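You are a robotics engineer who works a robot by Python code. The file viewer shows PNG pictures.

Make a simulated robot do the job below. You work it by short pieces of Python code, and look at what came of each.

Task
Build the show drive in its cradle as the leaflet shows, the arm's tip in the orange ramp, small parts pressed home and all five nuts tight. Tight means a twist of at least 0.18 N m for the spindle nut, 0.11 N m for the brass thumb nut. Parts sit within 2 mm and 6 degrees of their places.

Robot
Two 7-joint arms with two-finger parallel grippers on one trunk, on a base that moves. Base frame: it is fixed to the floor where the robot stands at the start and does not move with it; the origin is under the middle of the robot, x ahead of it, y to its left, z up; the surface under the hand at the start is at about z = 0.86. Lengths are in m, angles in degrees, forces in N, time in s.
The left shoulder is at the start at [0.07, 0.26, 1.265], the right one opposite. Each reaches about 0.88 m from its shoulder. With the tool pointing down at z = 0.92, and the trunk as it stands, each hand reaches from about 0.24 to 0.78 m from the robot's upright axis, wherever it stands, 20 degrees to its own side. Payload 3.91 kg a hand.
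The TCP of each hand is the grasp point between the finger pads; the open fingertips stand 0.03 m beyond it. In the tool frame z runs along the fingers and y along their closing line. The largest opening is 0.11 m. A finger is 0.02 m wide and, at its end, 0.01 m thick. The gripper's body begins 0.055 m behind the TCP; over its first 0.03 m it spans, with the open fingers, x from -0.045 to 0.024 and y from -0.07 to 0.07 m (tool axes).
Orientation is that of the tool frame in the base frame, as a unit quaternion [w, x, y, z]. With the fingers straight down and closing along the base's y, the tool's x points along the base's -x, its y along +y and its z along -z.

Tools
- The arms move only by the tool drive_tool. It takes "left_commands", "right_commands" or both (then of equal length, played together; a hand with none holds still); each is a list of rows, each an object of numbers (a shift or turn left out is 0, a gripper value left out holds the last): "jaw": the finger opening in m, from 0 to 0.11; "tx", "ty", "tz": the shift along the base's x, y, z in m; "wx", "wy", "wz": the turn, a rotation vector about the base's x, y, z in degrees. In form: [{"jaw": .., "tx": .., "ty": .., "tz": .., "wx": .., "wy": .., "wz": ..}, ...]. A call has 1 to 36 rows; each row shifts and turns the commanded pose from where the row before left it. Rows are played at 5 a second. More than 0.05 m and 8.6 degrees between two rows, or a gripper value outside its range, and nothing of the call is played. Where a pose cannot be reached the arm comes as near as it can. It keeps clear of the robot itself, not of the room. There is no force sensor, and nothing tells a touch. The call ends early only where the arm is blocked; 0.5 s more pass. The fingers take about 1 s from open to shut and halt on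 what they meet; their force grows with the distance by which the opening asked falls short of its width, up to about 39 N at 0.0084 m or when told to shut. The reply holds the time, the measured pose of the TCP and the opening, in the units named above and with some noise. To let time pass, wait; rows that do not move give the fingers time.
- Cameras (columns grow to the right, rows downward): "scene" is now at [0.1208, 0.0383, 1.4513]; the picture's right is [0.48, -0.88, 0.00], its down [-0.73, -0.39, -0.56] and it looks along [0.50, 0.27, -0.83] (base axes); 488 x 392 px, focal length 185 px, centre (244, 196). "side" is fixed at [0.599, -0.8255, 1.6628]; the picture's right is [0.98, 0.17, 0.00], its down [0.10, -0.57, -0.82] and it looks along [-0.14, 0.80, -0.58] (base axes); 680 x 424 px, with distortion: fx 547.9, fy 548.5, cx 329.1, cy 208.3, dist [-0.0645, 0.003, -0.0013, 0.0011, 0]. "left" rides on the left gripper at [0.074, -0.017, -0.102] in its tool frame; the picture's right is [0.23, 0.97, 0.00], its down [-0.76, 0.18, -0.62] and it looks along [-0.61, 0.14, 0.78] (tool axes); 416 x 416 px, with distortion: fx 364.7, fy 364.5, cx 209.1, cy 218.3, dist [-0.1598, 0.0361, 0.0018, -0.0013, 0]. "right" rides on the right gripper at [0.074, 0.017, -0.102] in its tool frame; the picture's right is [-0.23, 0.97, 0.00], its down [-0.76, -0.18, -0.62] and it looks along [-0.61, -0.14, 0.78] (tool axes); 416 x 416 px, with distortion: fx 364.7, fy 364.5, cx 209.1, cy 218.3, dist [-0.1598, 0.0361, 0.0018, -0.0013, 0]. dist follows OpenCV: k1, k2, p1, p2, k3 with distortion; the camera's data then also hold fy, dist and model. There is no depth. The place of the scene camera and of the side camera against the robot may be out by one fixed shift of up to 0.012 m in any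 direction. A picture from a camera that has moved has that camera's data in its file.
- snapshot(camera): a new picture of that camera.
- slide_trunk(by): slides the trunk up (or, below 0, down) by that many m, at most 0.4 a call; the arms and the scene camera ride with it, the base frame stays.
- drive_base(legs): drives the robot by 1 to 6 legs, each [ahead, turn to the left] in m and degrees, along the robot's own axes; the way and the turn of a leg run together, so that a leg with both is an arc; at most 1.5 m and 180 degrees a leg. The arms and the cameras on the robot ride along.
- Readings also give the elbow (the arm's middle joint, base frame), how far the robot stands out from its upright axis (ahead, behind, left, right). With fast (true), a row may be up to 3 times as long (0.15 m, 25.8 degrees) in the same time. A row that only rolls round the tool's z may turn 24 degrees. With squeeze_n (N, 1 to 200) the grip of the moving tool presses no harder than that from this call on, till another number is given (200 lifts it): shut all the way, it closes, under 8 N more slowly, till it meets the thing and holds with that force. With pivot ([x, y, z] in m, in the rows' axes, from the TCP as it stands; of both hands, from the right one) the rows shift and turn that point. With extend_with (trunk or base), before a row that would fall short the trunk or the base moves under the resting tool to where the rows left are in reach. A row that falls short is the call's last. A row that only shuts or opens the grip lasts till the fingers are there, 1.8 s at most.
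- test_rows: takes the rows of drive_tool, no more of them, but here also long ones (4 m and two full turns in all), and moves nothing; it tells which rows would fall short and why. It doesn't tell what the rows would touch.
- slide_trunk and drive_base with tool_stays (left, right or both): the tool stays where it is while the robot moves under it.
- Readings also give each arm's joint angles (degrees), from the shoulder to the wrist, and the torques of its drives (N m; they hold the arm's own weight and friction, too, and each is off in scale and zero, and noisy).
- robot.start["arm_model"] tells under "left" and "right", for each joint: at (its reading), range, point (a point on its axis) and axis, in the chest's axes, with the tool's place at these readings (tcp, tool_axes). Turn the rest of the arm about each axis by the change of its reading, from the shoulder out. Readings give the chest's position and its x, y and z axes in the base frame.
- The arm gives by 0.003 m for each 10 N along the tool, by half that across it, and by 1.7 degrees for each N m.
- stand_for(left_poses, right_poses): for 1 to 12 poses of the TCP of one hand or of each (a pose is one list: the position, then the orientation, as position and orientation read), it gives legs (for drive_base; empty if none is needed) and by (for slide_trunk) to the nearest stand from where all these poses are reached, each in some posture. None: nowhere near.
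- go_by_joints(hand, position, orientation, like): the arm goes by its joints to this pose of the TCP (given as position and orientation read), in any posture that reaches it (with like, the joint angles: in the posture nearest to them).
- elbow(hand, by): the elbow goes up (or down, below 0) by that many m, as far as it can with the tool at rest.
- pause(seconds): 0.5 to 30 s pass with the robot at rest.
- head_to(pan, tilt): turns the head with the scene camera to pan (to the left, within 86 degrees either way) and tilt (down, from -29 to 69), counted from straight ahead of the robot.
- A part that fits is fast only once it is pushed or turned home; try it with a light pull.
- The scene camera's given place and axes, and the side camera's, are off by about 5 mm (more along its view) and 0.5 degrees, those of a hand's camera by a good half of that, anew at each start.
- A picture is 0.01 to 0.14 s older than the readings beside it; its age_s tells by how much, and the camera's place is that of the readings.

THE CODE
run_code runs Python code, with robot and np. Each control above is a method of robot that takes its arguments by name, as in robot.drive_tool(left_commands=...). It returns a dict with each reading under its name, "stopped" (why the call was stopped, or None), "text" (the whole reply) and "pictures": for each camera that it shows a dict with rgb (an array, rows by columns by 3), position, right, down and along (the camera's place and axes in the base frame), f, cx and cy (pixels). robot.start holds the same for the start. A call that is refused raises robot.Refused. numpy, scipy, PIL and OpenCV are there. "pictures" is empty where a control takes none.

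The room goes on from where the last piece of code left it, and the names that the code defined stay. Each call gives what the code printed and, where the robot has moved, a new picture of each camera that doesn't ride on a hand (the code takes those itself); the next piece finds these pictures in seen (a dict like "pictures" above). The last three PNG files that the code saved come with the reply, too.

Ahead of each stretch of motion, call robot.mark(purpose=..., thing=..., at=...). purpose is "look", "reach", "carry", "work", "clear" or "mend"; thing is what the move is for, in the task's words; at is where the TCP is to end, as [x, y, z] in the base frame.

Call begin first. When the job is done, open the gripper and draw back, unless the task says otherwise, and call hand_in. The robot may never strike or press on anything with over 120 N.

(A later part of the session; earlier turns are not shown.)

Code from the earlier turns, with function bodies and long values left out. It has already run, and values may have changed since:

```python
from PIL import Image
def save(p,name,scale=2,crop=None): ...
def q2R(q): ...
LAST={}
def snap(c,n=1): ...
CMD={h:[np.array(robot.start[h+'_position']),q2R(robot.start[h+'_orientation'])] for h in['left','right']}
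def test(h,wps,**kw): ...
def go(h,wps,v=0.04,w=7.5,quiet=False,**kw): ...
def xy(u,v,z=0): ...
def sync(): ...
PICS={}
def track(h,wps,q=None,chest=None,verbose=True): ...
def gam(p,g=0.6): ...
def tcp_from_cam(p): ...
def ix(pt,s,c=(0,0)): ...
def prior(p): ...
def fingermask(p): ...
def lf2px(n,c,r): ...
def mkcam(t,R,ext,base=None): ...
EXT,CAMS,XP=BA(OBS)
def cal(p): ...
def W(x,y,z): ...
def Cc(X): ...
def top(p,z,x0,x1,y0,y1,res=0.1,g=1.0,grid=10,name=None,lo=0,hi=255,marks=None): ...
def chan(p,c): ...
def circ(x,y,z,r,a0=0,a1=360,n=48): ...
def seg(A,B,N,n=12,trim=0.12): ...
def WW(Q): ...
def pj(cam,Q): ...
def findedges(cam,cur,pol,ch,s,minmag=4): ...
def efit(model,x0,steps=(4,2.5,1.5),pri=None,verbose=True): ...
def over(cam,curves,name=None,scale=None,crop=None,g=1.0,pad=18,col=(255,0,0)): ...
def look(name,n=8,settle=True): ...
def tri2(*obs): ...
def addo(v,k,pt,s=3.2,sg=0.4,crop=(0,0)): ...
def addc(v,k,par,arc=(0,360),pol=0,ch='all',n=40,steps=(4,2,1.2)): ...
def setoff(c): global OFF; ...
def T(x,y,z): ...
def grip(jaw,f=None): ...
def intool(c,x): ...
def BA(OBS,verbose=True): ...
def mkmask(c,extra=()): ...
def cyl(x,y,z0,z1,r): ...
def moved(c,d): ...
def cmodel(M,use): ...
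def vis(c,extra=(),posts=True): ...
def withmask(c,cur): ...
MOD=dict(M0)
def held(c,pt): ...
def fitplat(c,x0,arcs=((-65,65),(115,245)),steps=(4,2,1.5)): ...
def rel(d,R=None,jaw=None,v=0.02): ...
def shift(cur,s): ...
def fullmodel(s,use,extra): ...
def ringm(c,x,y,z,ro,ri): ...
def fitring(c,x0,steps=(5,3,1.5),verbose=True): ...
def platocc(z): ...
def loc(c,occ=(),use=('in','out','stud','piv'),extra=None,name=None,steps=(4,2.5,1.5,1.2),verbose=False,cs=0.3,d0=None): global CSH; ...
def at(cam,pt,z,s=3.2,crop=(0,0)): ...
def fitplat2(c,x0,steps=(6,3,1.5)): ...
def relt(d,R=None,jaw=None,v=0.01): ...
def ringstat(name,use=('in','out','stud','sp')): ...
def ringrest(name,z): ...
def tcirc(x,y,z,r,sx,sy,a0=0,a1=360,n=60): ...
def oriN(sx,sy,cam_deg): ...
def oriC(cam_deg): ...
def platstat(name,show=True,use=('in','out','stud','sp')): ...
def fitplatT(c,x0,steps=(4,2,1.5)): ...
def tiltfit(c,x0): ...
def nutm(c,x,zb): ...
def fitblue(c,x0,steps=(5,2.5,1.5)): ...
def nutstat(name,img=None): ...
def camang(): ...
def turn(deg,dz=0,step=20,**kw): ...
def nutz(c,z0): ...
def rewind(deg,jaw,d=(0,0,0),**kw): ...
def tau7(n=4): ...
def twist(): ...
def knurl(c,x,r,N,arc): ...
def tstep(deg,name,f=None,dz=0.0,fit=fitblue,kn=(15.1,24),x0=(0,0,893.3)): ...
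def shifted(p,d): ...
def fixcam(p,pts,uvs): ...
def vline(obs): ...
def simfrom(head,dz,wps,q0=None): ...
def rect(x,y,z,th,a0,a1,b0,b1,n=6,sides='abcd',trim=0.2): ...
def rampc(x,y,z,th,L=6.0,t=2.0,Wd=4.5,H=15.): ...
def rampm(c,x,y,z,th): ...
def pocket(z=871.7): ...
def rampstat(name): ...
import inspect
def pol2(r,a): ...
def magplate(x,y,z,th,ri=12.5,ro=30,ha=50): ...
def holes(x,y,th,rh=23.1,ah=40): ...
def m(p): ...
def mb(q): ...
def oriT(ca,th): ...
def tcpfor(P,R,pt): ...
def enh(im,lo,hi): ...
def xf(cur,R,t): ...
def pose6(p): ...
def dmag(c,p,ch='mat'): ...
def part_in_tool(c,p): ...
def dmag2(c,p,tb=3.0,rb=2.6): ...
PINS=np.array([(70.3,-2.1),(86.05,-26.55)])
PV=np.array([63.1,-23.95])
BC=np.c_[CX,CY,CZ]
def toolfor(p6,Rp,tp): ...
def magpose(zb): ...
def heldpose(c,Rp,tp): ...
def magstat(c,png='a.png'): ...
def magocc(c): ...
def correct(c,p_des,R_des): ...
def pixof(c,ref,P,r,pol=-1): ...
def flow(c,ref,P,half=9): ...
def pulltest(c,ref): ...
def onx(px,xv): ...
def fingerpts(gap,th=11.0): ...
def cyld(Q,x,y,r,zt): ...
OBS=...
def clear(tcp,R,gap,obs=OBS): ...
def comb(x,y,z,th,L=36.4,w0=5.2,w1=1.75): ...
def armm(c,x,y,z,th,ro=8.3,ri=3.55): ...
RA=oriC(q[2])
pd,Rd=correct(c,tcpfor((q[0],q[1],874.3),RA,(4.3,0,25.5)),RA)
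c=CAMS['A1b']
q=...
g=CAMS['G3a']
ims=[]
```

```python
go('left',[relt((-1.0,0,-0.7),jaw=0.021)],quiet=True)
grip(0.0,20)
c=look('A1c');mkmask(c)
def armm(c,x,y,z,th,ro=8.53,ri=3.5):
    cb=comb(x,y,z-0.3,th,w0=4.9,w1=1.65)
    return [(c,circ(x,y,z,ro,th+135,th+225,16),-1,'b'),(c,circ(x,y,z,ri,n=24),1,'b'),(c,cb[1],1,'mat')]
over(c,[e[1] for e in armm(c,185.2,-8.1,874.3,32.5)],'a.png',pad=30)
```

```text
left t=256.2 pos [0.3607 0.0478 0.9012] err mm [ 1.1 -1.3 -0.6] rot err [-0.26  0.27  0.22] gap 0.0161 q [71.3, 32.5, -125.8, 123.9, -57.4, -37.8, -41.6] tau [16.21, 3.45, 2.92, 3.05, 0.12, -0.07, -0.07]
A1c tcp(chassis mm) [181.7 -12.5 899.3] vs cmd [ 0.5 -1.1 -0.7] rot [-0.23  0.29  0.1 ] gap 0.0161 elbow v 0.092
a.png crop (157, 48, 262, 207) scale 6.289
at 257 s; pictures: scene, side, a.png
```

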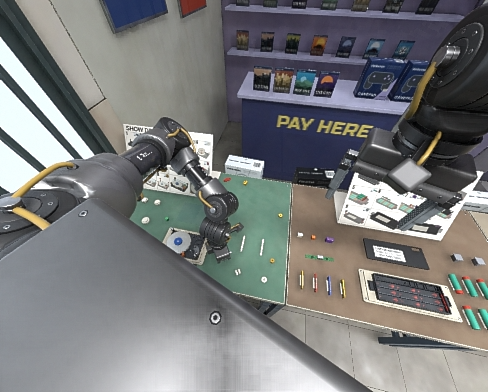

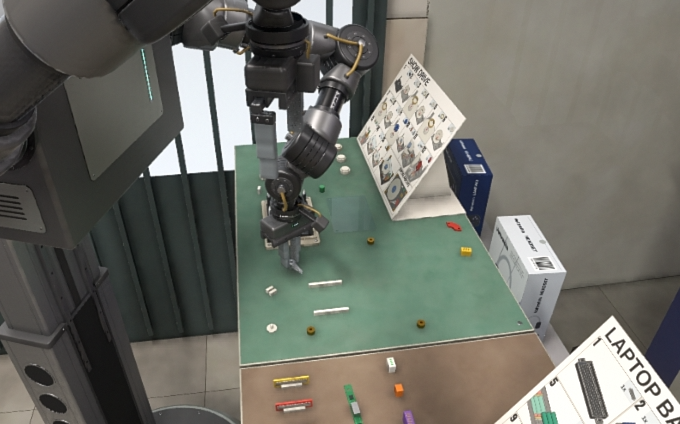

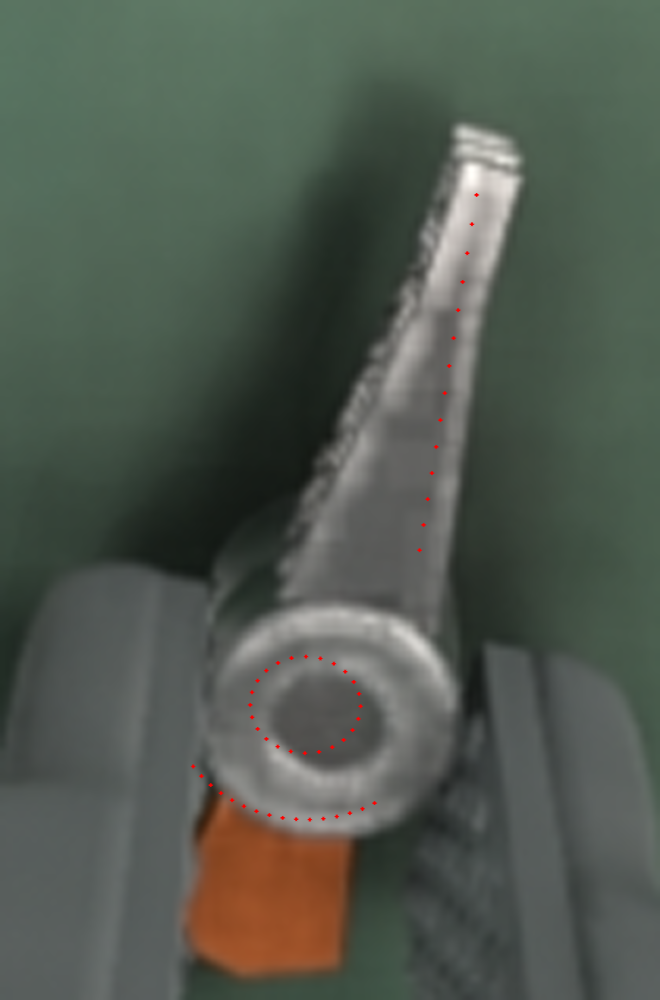

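```python
def armm(c,x,y,z,th,ro=8.53,ri=3.5):
    cb=comb(x,y,z-0.3,th,w0=4.75,w1=1.7)
    return [(c,circ(x,y,z,ro,th+140,th+215,16),-1,'b'),(c,circ(x,y,z,ri,n=24),1,'b'),(c,cb[1],1,'mat'),(c,circ(x,y,z,ro,th-35,th+35,12),-1,'b')]
c=CAMS['A1c'];c.pop('mask',None)
q=efit(lambda q:armm(c,q[0],q[1],874.3,q[2]),[184.8,-9.8,31.8],steps=(3,2,1.2))
print(efit(lambda q:[(c,circ(q[0],q[1],874.3,q[2],172,247,16),-1,'b'),(c,circ(q[0],q[1],874.3,q[2],-3,67,12),-1,'b'),(c,circ(q[0],q[1],874.3,q[3],n=24),1,'b')],[q[0],q[1],8.5,3.5],steps=(1.5,1.2)))
over(c,[e[1] for e in armm(c,q[0],q[1],874.3,q[2])]+comb(q[0],q[1],874.0,q[2],w0=4.75,w1=1.7),'b.png',pad=30)
AR,At=part_in_tool(c,[q[0],q[1],874.3,q[2],0,0]);print(At.round(2),AR.round(3))
ATH=np.degrees(np.arctan2(*(np.array([34.7,-41.4])-PV)[::-1]))%360;print('direction',ATH)
def armpose(zb,th=None): return toolfor([PV[0],PV[1],zb+16,ATH if th is None else th,0,0],AR,At)
pf,Rf=armpose(870.7);print(clear(pf,Rf,17),clear(pf,Rf,19.5))
ph,Rh=armpose(906)
p0=CMD['left'][0]
wps=[(p0+[0,0,0.02],None,None,0.01),(W(160,-12,948),oriC(100),None,0.03),(W(100,-16,950),oriC(195),None,0.03),(ph,Rh,None,0.02)]
track('left',wps);r=test('left',wps)
if 'every row' in r['text']:
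    robot.mark(purpose="carry",thing="actuator arm",at=list(map(float,pf)))
    go('left',wps,w=8.4)
    c=look('A2a');c=loc(c,[cyl(0,0,873,885.4,47.5)],name='a.png');CAMS['A2a']=c
```

```text
fit [185.41 -10.06  32.19] sd [0.03 0.05 0.17] n [16, 24, 5, 12] med px [0.3, 0.2, 0.64, 0.46]
fit [185.39 -10.06   8.4    3.59] sd [0.03 0.04 0.03 0.03] n [16, 12, 24] med px [0.15, 0.21, 0.21]
[185.39346955 -10.05753019   8.40249607   3.59043513]
b.png crop (162, 49, 267, 210) scale 6.211
[ 4.41  0.02 25.03] [[ 1.     0.012  0.001]
 [ 0.012 -1.    -0.001]
 [ 0.001  0.001 -1.   ]]
direction 211.5680888821245
{'platter': 1.6, 'pinA': 1.5, 'pinB': 1.7, 'bossA': 0.4, 'bossB': 0.4, 'post': 6.1, 'stud': 4.3, 'post2': 44.7, 'stud2': 45.3, 'ramp': 21.4} {'platter': 0.7, 'pinA': 1.5, 'pinB': 1.8, 'bossA': 0.4, 'bossB': 0.4, 'post': 4.8, 'stud': 3.2, 'post2': 44.2, 'stud2': 44.8, 'ramp': 21.8}
[ 0.356 -0.071  0.922] True [  74.   32. -126.  128.  -61.  -38.  -37.] max elbow v 0.084
[ 0.357 -0.05   0.95 ] True [  77.   36. -126.  134.  -63.  -37.   32.] max elbow v 0.109
[0.353 0.01  0.952] True [  77.   48. -129.  136.  -58.  -40.  114.] max elbow v 0.186
[0.348 0.043 0.949] True [  76.   56. -130.  137.  -55.  -41.  122.] max elbow v 0.231
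every row is in reach
left t=262.4 pos [0.3154 0.1531 0.9478] err mm [ 0.3 -0.9 -1. ] rot err [ 0.07 -0.23 -0.35] gap 0.0161 q [73.1, 57.0, -124.8, 136.4, -58.5, -40.6, 122.8] tau [12.33, 4.52, 2.42, 3.15, 0.03, 0.07, -0.11]
A2a tcp(chassis mm) [ 67.8 -21.2 946.5] vs cmd [ 0.7 -0.7 -0.5] rot [ 0.19 -0.18 -0.34] gap 0.0161 elbow v 0.237
  located tcp [ 66.88 -21.26 946.67] tilt/yaw [  0.21   0.14 -58.19] d [-0.88 -0.1   0.16  0.03 -0.01 -0.08] cradle [-0.92 -0.01 -0.07]
a.png crop (0, 0, 416, 300) scale 3
at 263 s; pictures: scene, side, b.png, a.png
```

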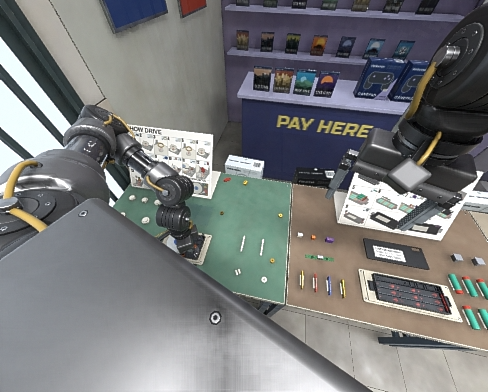

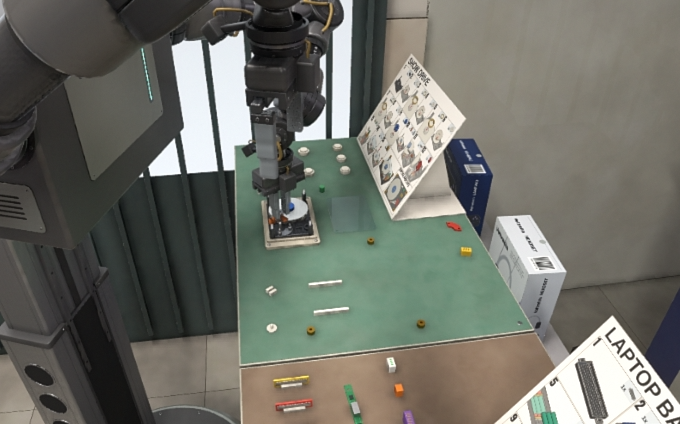

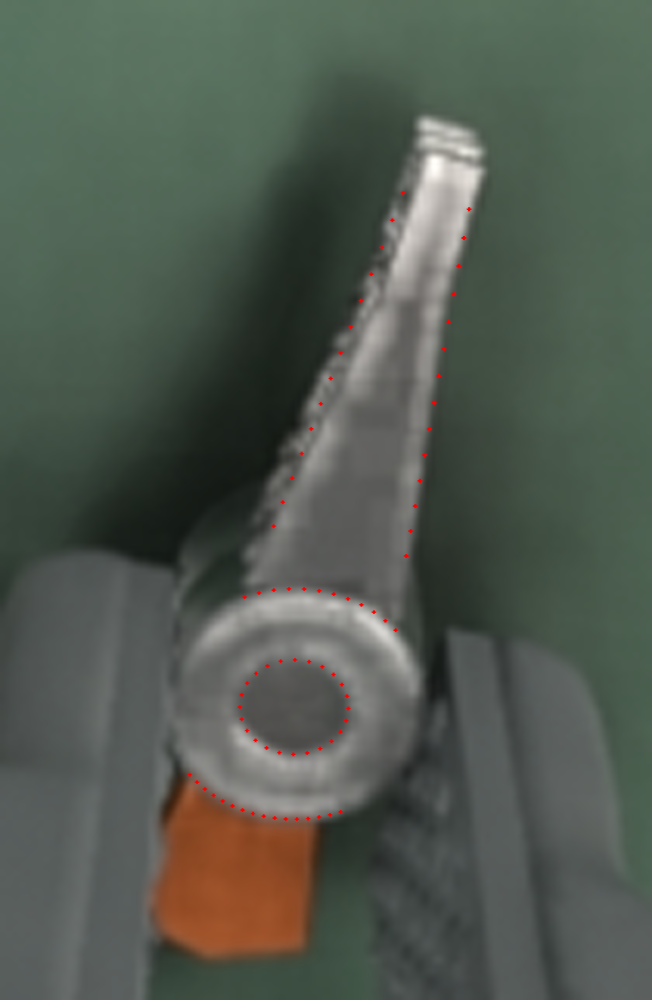

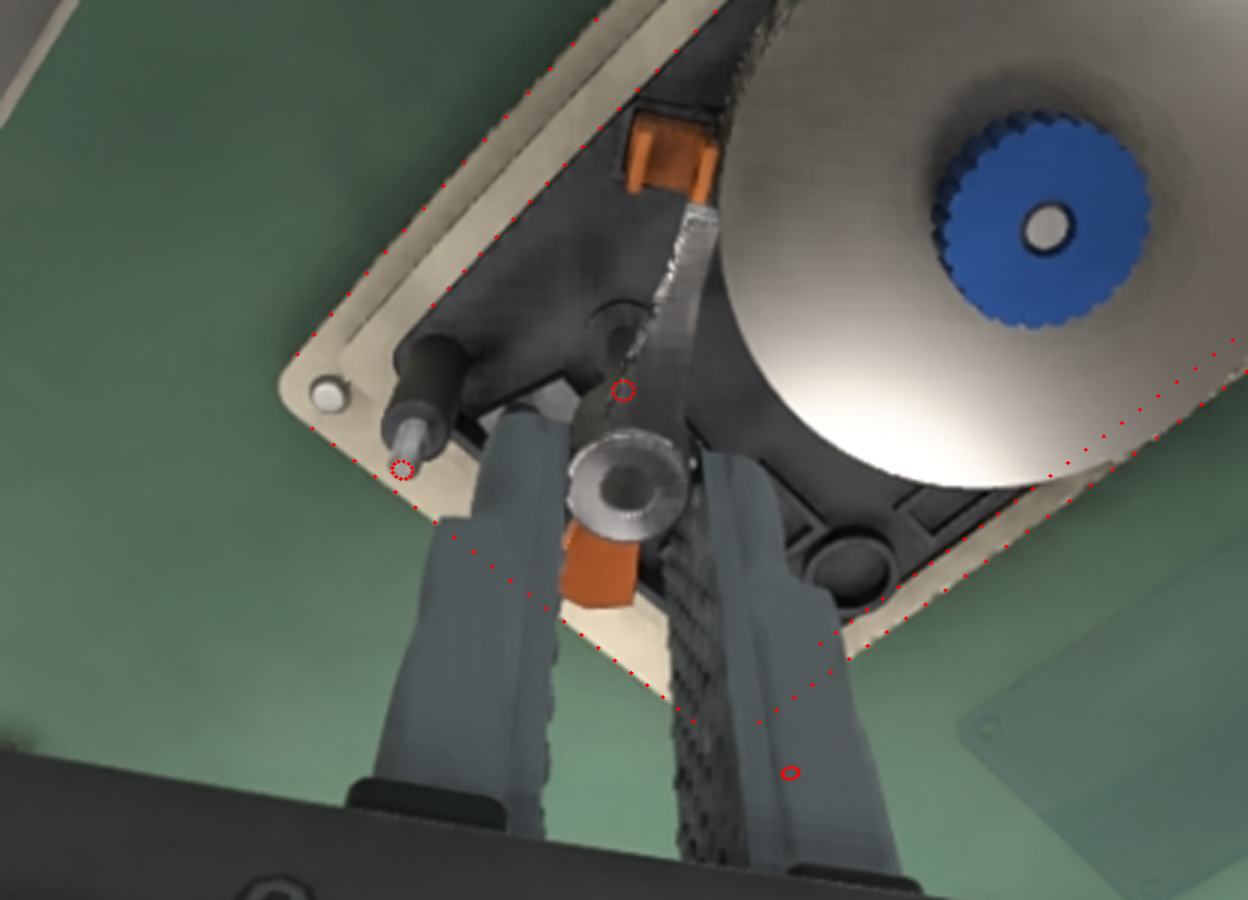

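```python
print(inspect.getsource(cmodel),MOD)
def armocc(c):
    R,t=pose6(heldpose(c,AR,At));Q=np.vstack([cyl(0,0,-16,0,9),[[38,s*2.5,z] for s in(-1,1) for z in(0,-8)],[[-21,s*7,z] for s in(-1,1) for z in(-6,-11)]]);return Q@R.T+t
c=cal(PICS['A2a']);c=loc(c,[cyl(0,0,873,885.4,47.5),armocc(c)],use=('in','out','stud'),verbose=True);CAMS['A2a']=c
cc=dict(c);cc.pop('mask')
for z in(891,893,895): print(z,efit(lambda x:[(cc,circ(x[0],x[1],z,x[2],n=24),-1,'r')],[0,0,2.8],steps=(3,1.5),verbose=False).round(2))
print('platter',efit(lambda x:[(cc,circ(x[0],x[1],885.4,47.5,-35,60,30),-1,'g')],[0,0],steps=(3,1.5),verbose=False).round(2))
p=heldpose(c,AR,At);print('held',p.round(2));q=efit(lambda q:[e for e in armm(cc,q[0],q[1],p[2],p[3]) if e[3]!='mat'],p[:2],steps=(2,1.2))
over(c,[e[1] for e in armm(cc,p[0],p[1],p[2],p[3])]+comb(p[0],p[1],p[2]-.3,p[3],w0=4.75,w1=1.7),'b.png',pad=30)
top(c,884.3,22,48,-55,-29,res=0.03,grid=2,name='a.png',g=0.7)
```

```text
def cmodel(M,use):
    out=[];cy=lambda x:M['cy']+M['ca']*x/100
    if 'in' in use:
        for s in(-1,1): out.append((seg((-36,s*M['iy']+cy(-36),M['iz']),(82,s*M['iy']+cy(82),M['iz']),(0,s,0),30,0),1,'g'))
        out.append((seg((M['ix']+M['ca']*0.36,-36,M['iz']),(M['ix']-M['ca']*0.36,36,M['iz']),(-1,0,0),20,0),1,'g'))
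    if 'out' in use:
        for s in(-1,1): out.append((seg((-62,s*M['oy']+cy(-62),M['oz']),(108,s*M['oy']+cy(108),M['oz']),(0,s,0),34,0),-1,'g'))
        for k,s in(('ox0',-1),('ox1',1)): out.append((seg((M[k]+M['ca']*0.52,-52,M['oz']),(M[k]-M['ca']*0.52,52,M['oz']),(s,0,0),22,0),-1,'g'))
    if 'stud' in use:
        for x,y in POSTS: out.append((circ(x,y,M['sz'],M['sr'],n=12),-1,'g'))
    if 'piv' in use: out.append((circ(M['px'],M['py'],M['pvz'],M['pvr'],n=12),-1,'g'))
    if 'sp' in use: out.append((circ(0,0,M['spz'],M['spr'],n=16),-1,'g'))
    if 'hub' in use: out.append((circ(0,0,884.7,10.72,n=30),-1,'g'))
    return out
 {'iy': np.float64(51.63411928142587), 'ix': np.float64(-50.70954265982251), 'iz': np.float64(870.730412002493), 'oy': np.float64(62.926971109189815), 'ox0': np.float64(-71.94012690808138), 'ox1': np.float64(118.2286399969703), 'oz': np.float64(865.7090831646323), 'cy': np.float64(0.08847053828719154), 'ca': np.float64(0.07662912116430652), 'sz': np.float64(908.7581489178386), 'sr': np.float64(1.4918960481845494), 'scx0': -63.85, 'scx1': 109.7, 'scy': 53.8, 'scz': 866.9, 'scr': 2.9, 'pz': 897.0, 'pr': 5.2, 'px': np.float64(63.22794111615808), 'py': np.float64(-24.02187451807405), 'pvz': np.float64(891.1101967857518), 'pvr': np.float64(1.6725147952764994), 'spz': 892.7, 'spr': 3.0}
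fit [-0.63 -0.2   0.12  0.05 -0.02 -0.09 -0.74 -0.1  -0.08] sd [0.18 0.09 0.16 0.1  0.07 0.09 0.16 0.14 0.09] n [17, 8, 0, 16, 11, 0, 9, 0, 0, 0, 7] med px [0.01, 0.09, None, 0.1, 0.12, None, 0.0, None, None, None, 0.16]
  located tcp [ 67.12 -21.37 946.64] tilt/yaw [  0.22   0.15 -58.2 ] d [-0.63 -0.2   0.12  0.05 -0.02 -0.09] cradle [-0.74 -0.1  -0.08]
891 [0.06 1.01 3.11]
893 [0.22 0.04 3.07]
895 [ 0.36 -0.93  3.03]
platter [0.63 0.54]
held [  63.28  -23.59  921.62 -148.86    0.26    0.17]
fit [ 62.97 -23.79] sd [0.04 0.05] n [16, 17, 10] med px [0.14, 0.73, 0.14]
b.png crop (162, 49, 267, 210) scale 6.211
at 263 s; pictures: b.png, a.png
```

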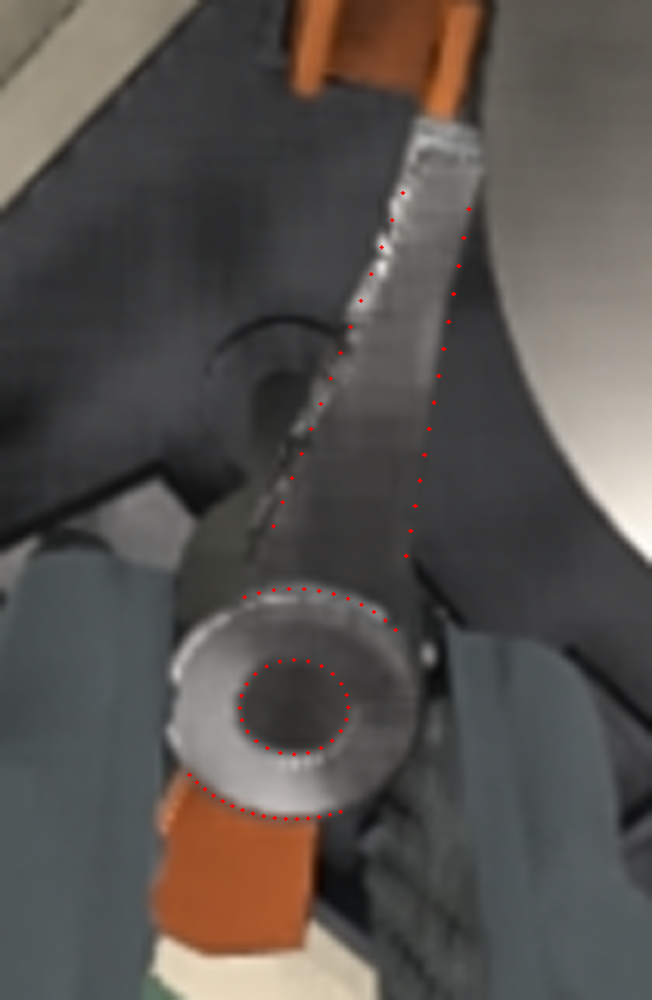

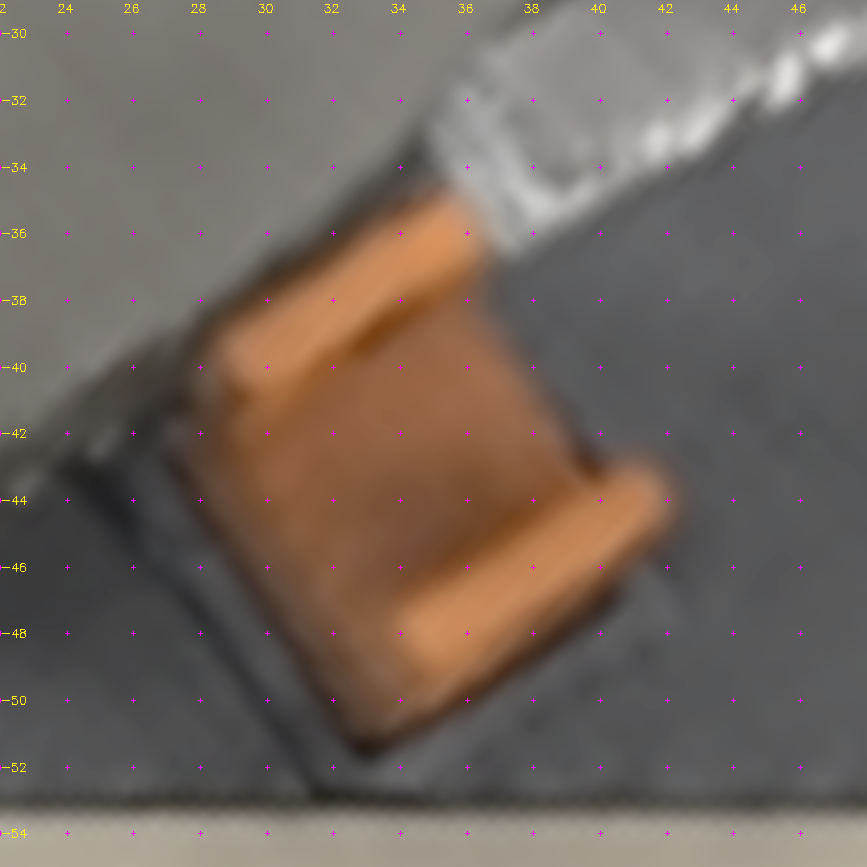

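```python
ATH=212.7
def armstat(name,png='a.png'):
    c=look(name);c=loc(c,[cyl(0,0,873,885.4,47.5),armocc(c)],use=('in','out','stud'));cc=dict(c);cc.pop('mask')
    sp=efit(lambda x:[(cc,circ(x[0],x[1],892.8,x[2],n=24),-1,'r')],[0,0,3.0],steps=(3,1.5),verbose=False);CAMS[name]=c
    p=heldpose(c,AR,At);print('  spindle seen at',sp.round(2),'hub-pivot',(p[:2]-PV).round(2),'hub bottom z %.2f'%(p[2]-16),'dir %.1f'%(p[3]%360),'tilt',p[4:].round(2),'tau',LAST['left_joint torques'])
    over(c,[e[1] for e in armm(cc,p[0],p[1],p[2],p[3])]+comb(p[0],p[1],p[2]-.3,p[3],w0=4.75,w1=1.7)+[circ(PV[0],PV[1],891.1,1.7,n=12)],png,pad=45);return c,p
pd,Rd=correct(c,*armpose(893.5))
go('left',[(pd,Rd,None,0.004)])
c,p=armstat('A2b')
```

```text
left t=264.0 pos [0.3166 0.1534 0.9362] err mm [ 1.7 -0.9 -0.5] rot err [ 0.46 -0.35 -0.1 ] gap 0.0161 q [71.0, 56.9, -124.4, 134.2, -56.5, -41.1, 121.8] tau [12.29, 5.54, 2.71, 3.78, 0.1, 0.05, -0.05]
A2b tcp(chassis mm) [ 68.2 -20.4 934.7] vs cmd [ 1.7 -1.1 -0.2] rot [ 0.36 -0.22 -0.1 ] gap 0.0161 elbow v 0.237
  located tcp [ 67.28 -20.89 934.76] tilt/yaw [  0.06   0.12 -56.37] d [-0.87 -0.45  0.06  0.02 -0.05 -0.06] cradle [-0.58 -0.06 -0.11]
  spindle seen at [0.24 0.21 3.06] hub-pivot [0.45 0.65] hub bottom z 893.74 dir 213.0 tilt [0.11 0.11] tau [11.97, 5.17, 2.28, 3.51, 0.07, -0.02, -0.09]
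a.png crop (147, 34, 282, 225) scale 5.236
at 265 s; pictures: scene, side, a.png
```

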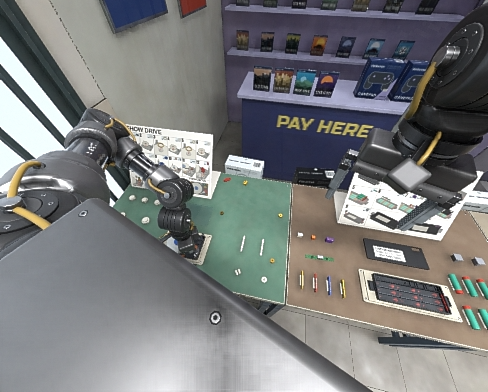

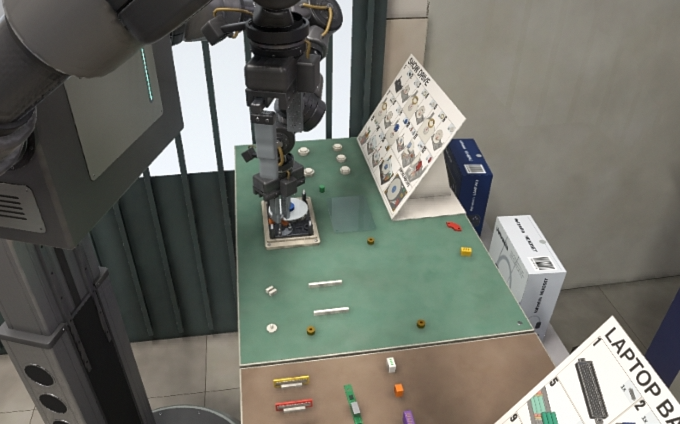

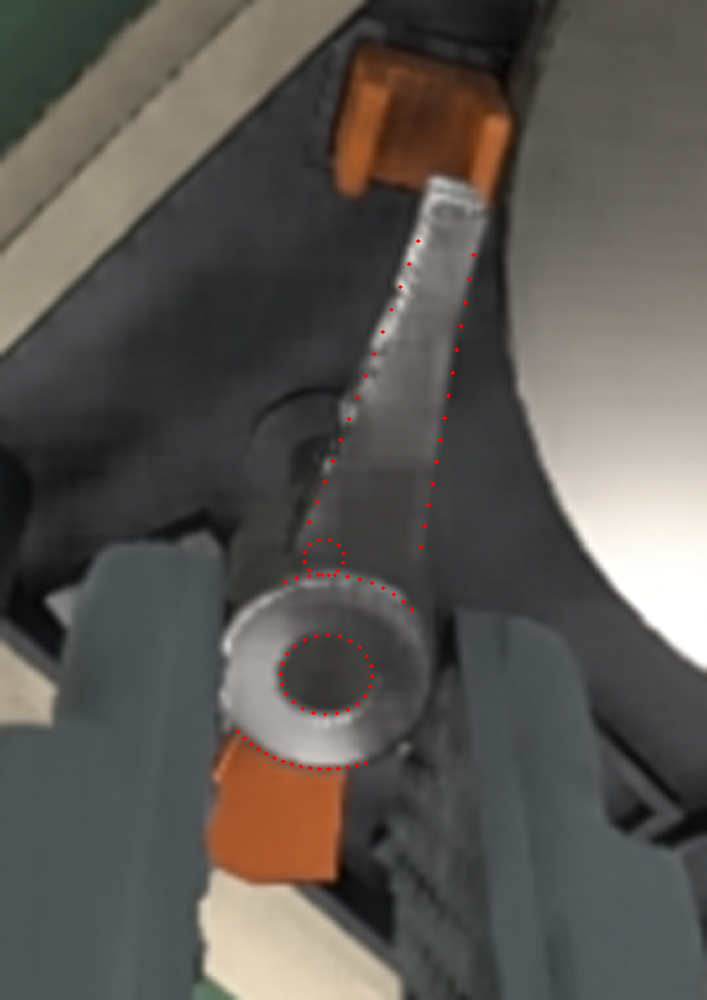

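```python
go('left',[rel((-0.3,-0.5,-3),v=0.003),rel((-0.3,-0.5,-13),v=0.004)])
c,p=armstat('A2c')
```

```text
left t=265.8 pos [0.3138 0.1547 0.9248] err mm [-0.5  0.3  1.1] rot err [ 0.36 -0.31 -0.1 ] gap 0.0161 q [68.8, 57.0, -123.9, 132.2, -54.2, -41.8, 118.9] tau [10.86, 6.01, 1.74, 3.48, -0.1, -0.04, -0.05]
A2c tcp(chassis mm) [ 66.7 -22.1 922.8] vs cmd [ 0.2 -0.4  0.9] rot [ 0.37 -0.31 -0.17] gap 0.0161 elbow v 0.238
  located tcp [ 66.3  -22.16 922.33] tilt/yaw [  0.1    0.09 -56.44] d [-0.42 -0.02 -0.5   0.01 -0.01 -0.07] cradle [-0.56 -0.06 -0.16]
  spindle seen at [-0.3   0.06  3.04] hub-pivot [-0.53 -0.6 ] hub bottom z 881.31 dir 212.9 tilt [0.16 0.08] tau [11.11, 5.81, 1.8, 3.26, -0.14, 0.06, -0.11]
a.png crop (147, 34, 282, 225) scale 5.236
at 266 s; pictures: scene, side, a.png
```

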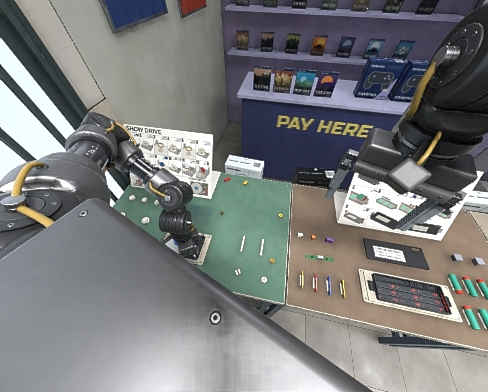

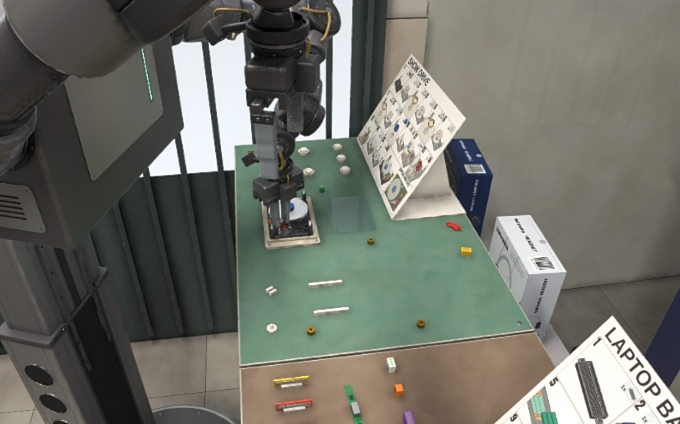

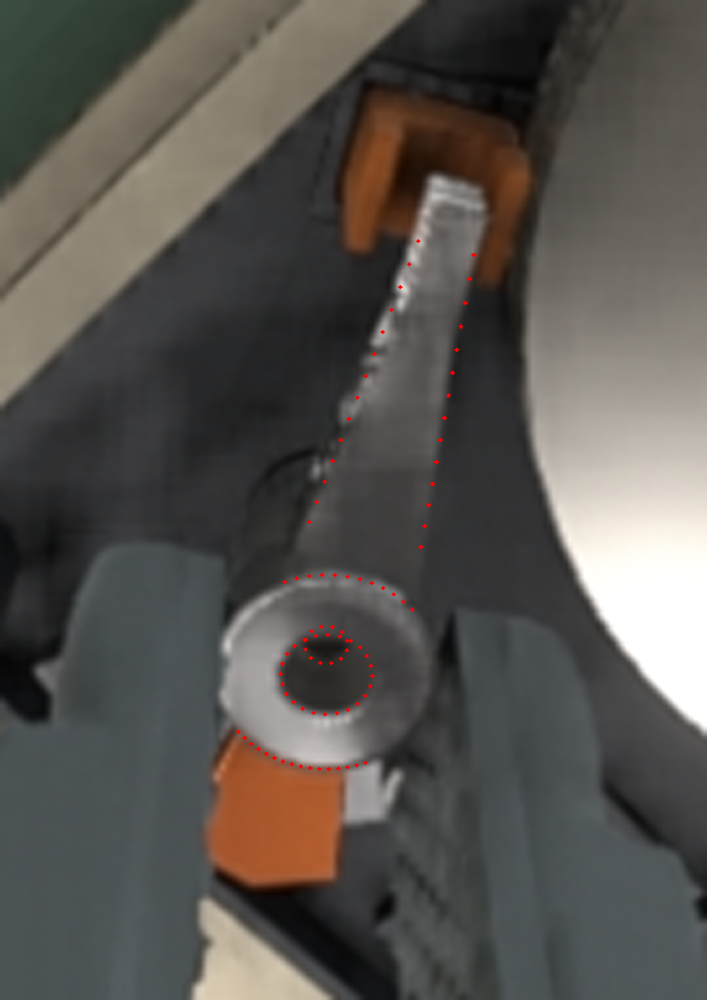

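```python
go('left',[rel((0.3,0.4,-8),v=0.004),rel((0.3,0.4,-12.6),v=0.0025)])
c,p=armstat('A2d')
```

```text
left t=267.5 pos [0.3154 0.1543 0.9152] err mm [0.6 0.  4.1] rot err [ 0.43 -0.46 -0.1 ] gap 0.0161 q [68.0, 56.4, -125.2, 130.4, -51.1, -42.2, 116.6] tau [8.16, 4.35, 1.19, 2.55, 0.56, 0.57, -0.1]
A2d tcp(chassis mm) [ 67.3 -21.4 913.1] vs cmd [ 0.7 -0.6  3.8] rot [ 0.28 -0.43 -0.03] gap 0.0161 elbow v 0.235
  located tcp [ 66.73 -22.25 912.58] tilt/yaw [  0.15  -0.04 -56.37] d [-0.58 -0.88 -0.56  0.01  0.   -0.13] cradle [-0.54 -0.03 -0.1 ]
  spindle seen at [-0.34  0.05  3.03] hub-pivot [-0.05 -0.66] hub bottom z 871.55 dir 213.0 tilt [ 0.24 -0.03] tau [9.01, 4.8, 1.19, 2.98, 0.53, 0.52, -0.11]
a.png crop (147, 34, 282, 225) scale 5.236
at 268 s; pictures: scene, side, a.png
```

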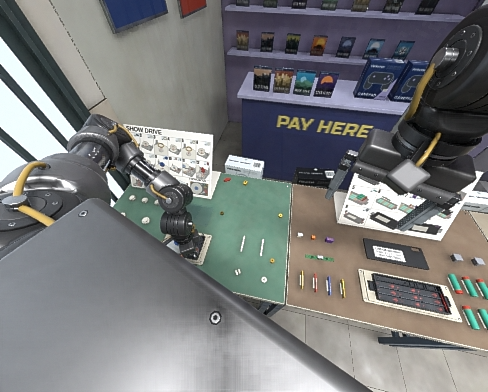

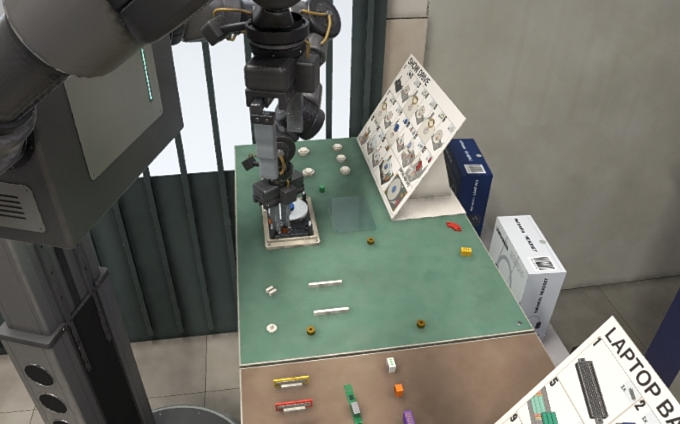

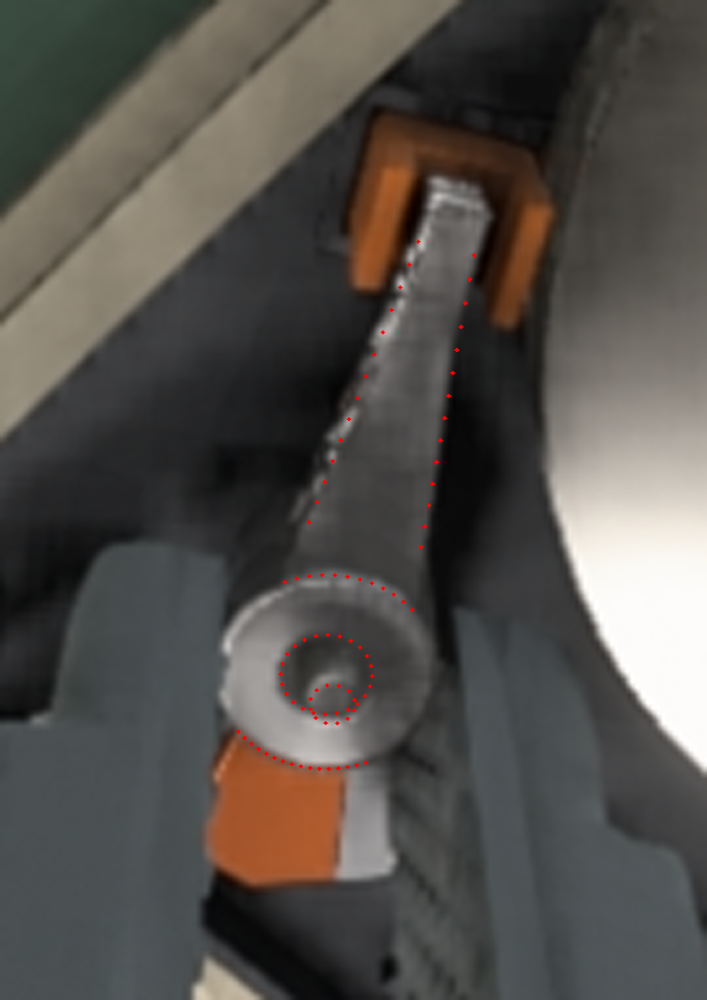

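```python
ims=[]
for k in ['R2g','M2d','N5b','V2b']:
    cc=CAMS[k];ims.append(np.vstack([top(cc,z,53,73,-34,-14,res=0.065,grid=0,g=0.6,hi=160,marks=[circ(PV[0],PV[1],z,6.5,n=80)[0]])[:305,:305] for z in(869.4,870.4,871.4)]))
Image.fromarray(np.hstack(ims)).save('a.png')
```

```text
at 268 s; pictures: a.png
```

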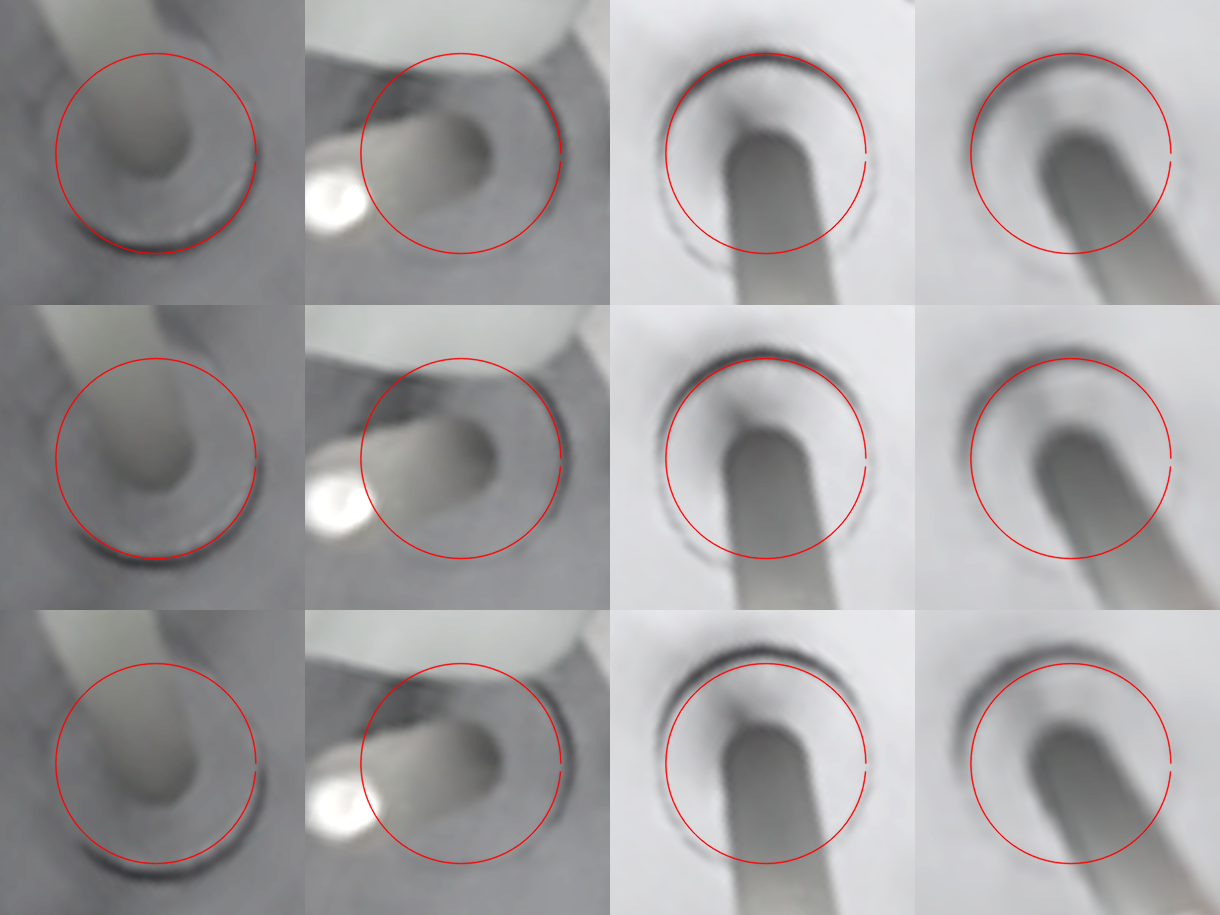

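```python
Sn=snap('side',12);Cn=snap('scene',12)
def boxc(t,R,x0,x1,y0,y1,z0,z1,n=12):
    out=[]
    for a in(x0,x1):
        for b in(y0,y1): out.append(np.linspace([a,b,z0],[a,b,z1],n))
        for c_ in(z0,z1): out.append(np.linspace([a,y0,c_],[a,y1,c_],2*n))
    for b in(y0,y1):
        for c_ in(z0,z1): out.append(np.linspace([x0,b,c_],[x1,b,c_],n))
    return Cc(np.vstack(out)*1e-3@R.T+t)
tR=(np.array(LAST['right_position']),q2R(LAST['right_orientation']));tL=CAMS['A2d']['tcp']
A=over(Sn,[boxc(*tR,-45,24,-70,70,-85,-55),boxc(*tL,-45,24,-70,70,-85,-55)],None,crop=(200,0,360,240),scale=4.5,g=0.6)
B=over(Cn,[boxc(*tR,-45,24,-70,70,-85,-55)],None,crop=(320,60,488,240),scale=6,g=0.6)
Image.fromarray(np.hstack([A,B])).save('a.png')
c=CAMS['M1a']
print('leaflet base corner',at(c,(226,663),858.5,3),'edge',at(c,(0,368),858.5,3),at(c,(0,748),858.5,3))
for k in['L0','L1']: save(CAMS[k],'b.png' if k=='L0' else 'c.png',2.5)
```

```text
leaflet base corner [ 49.01433485 250.1678946  858.5       ] edge [ 47.66909267 380.23042641 858.5       ] [-67.7524738 248.3607485 858.5      ]
at 268 s; pictures: a.png, b.png, c.png
```

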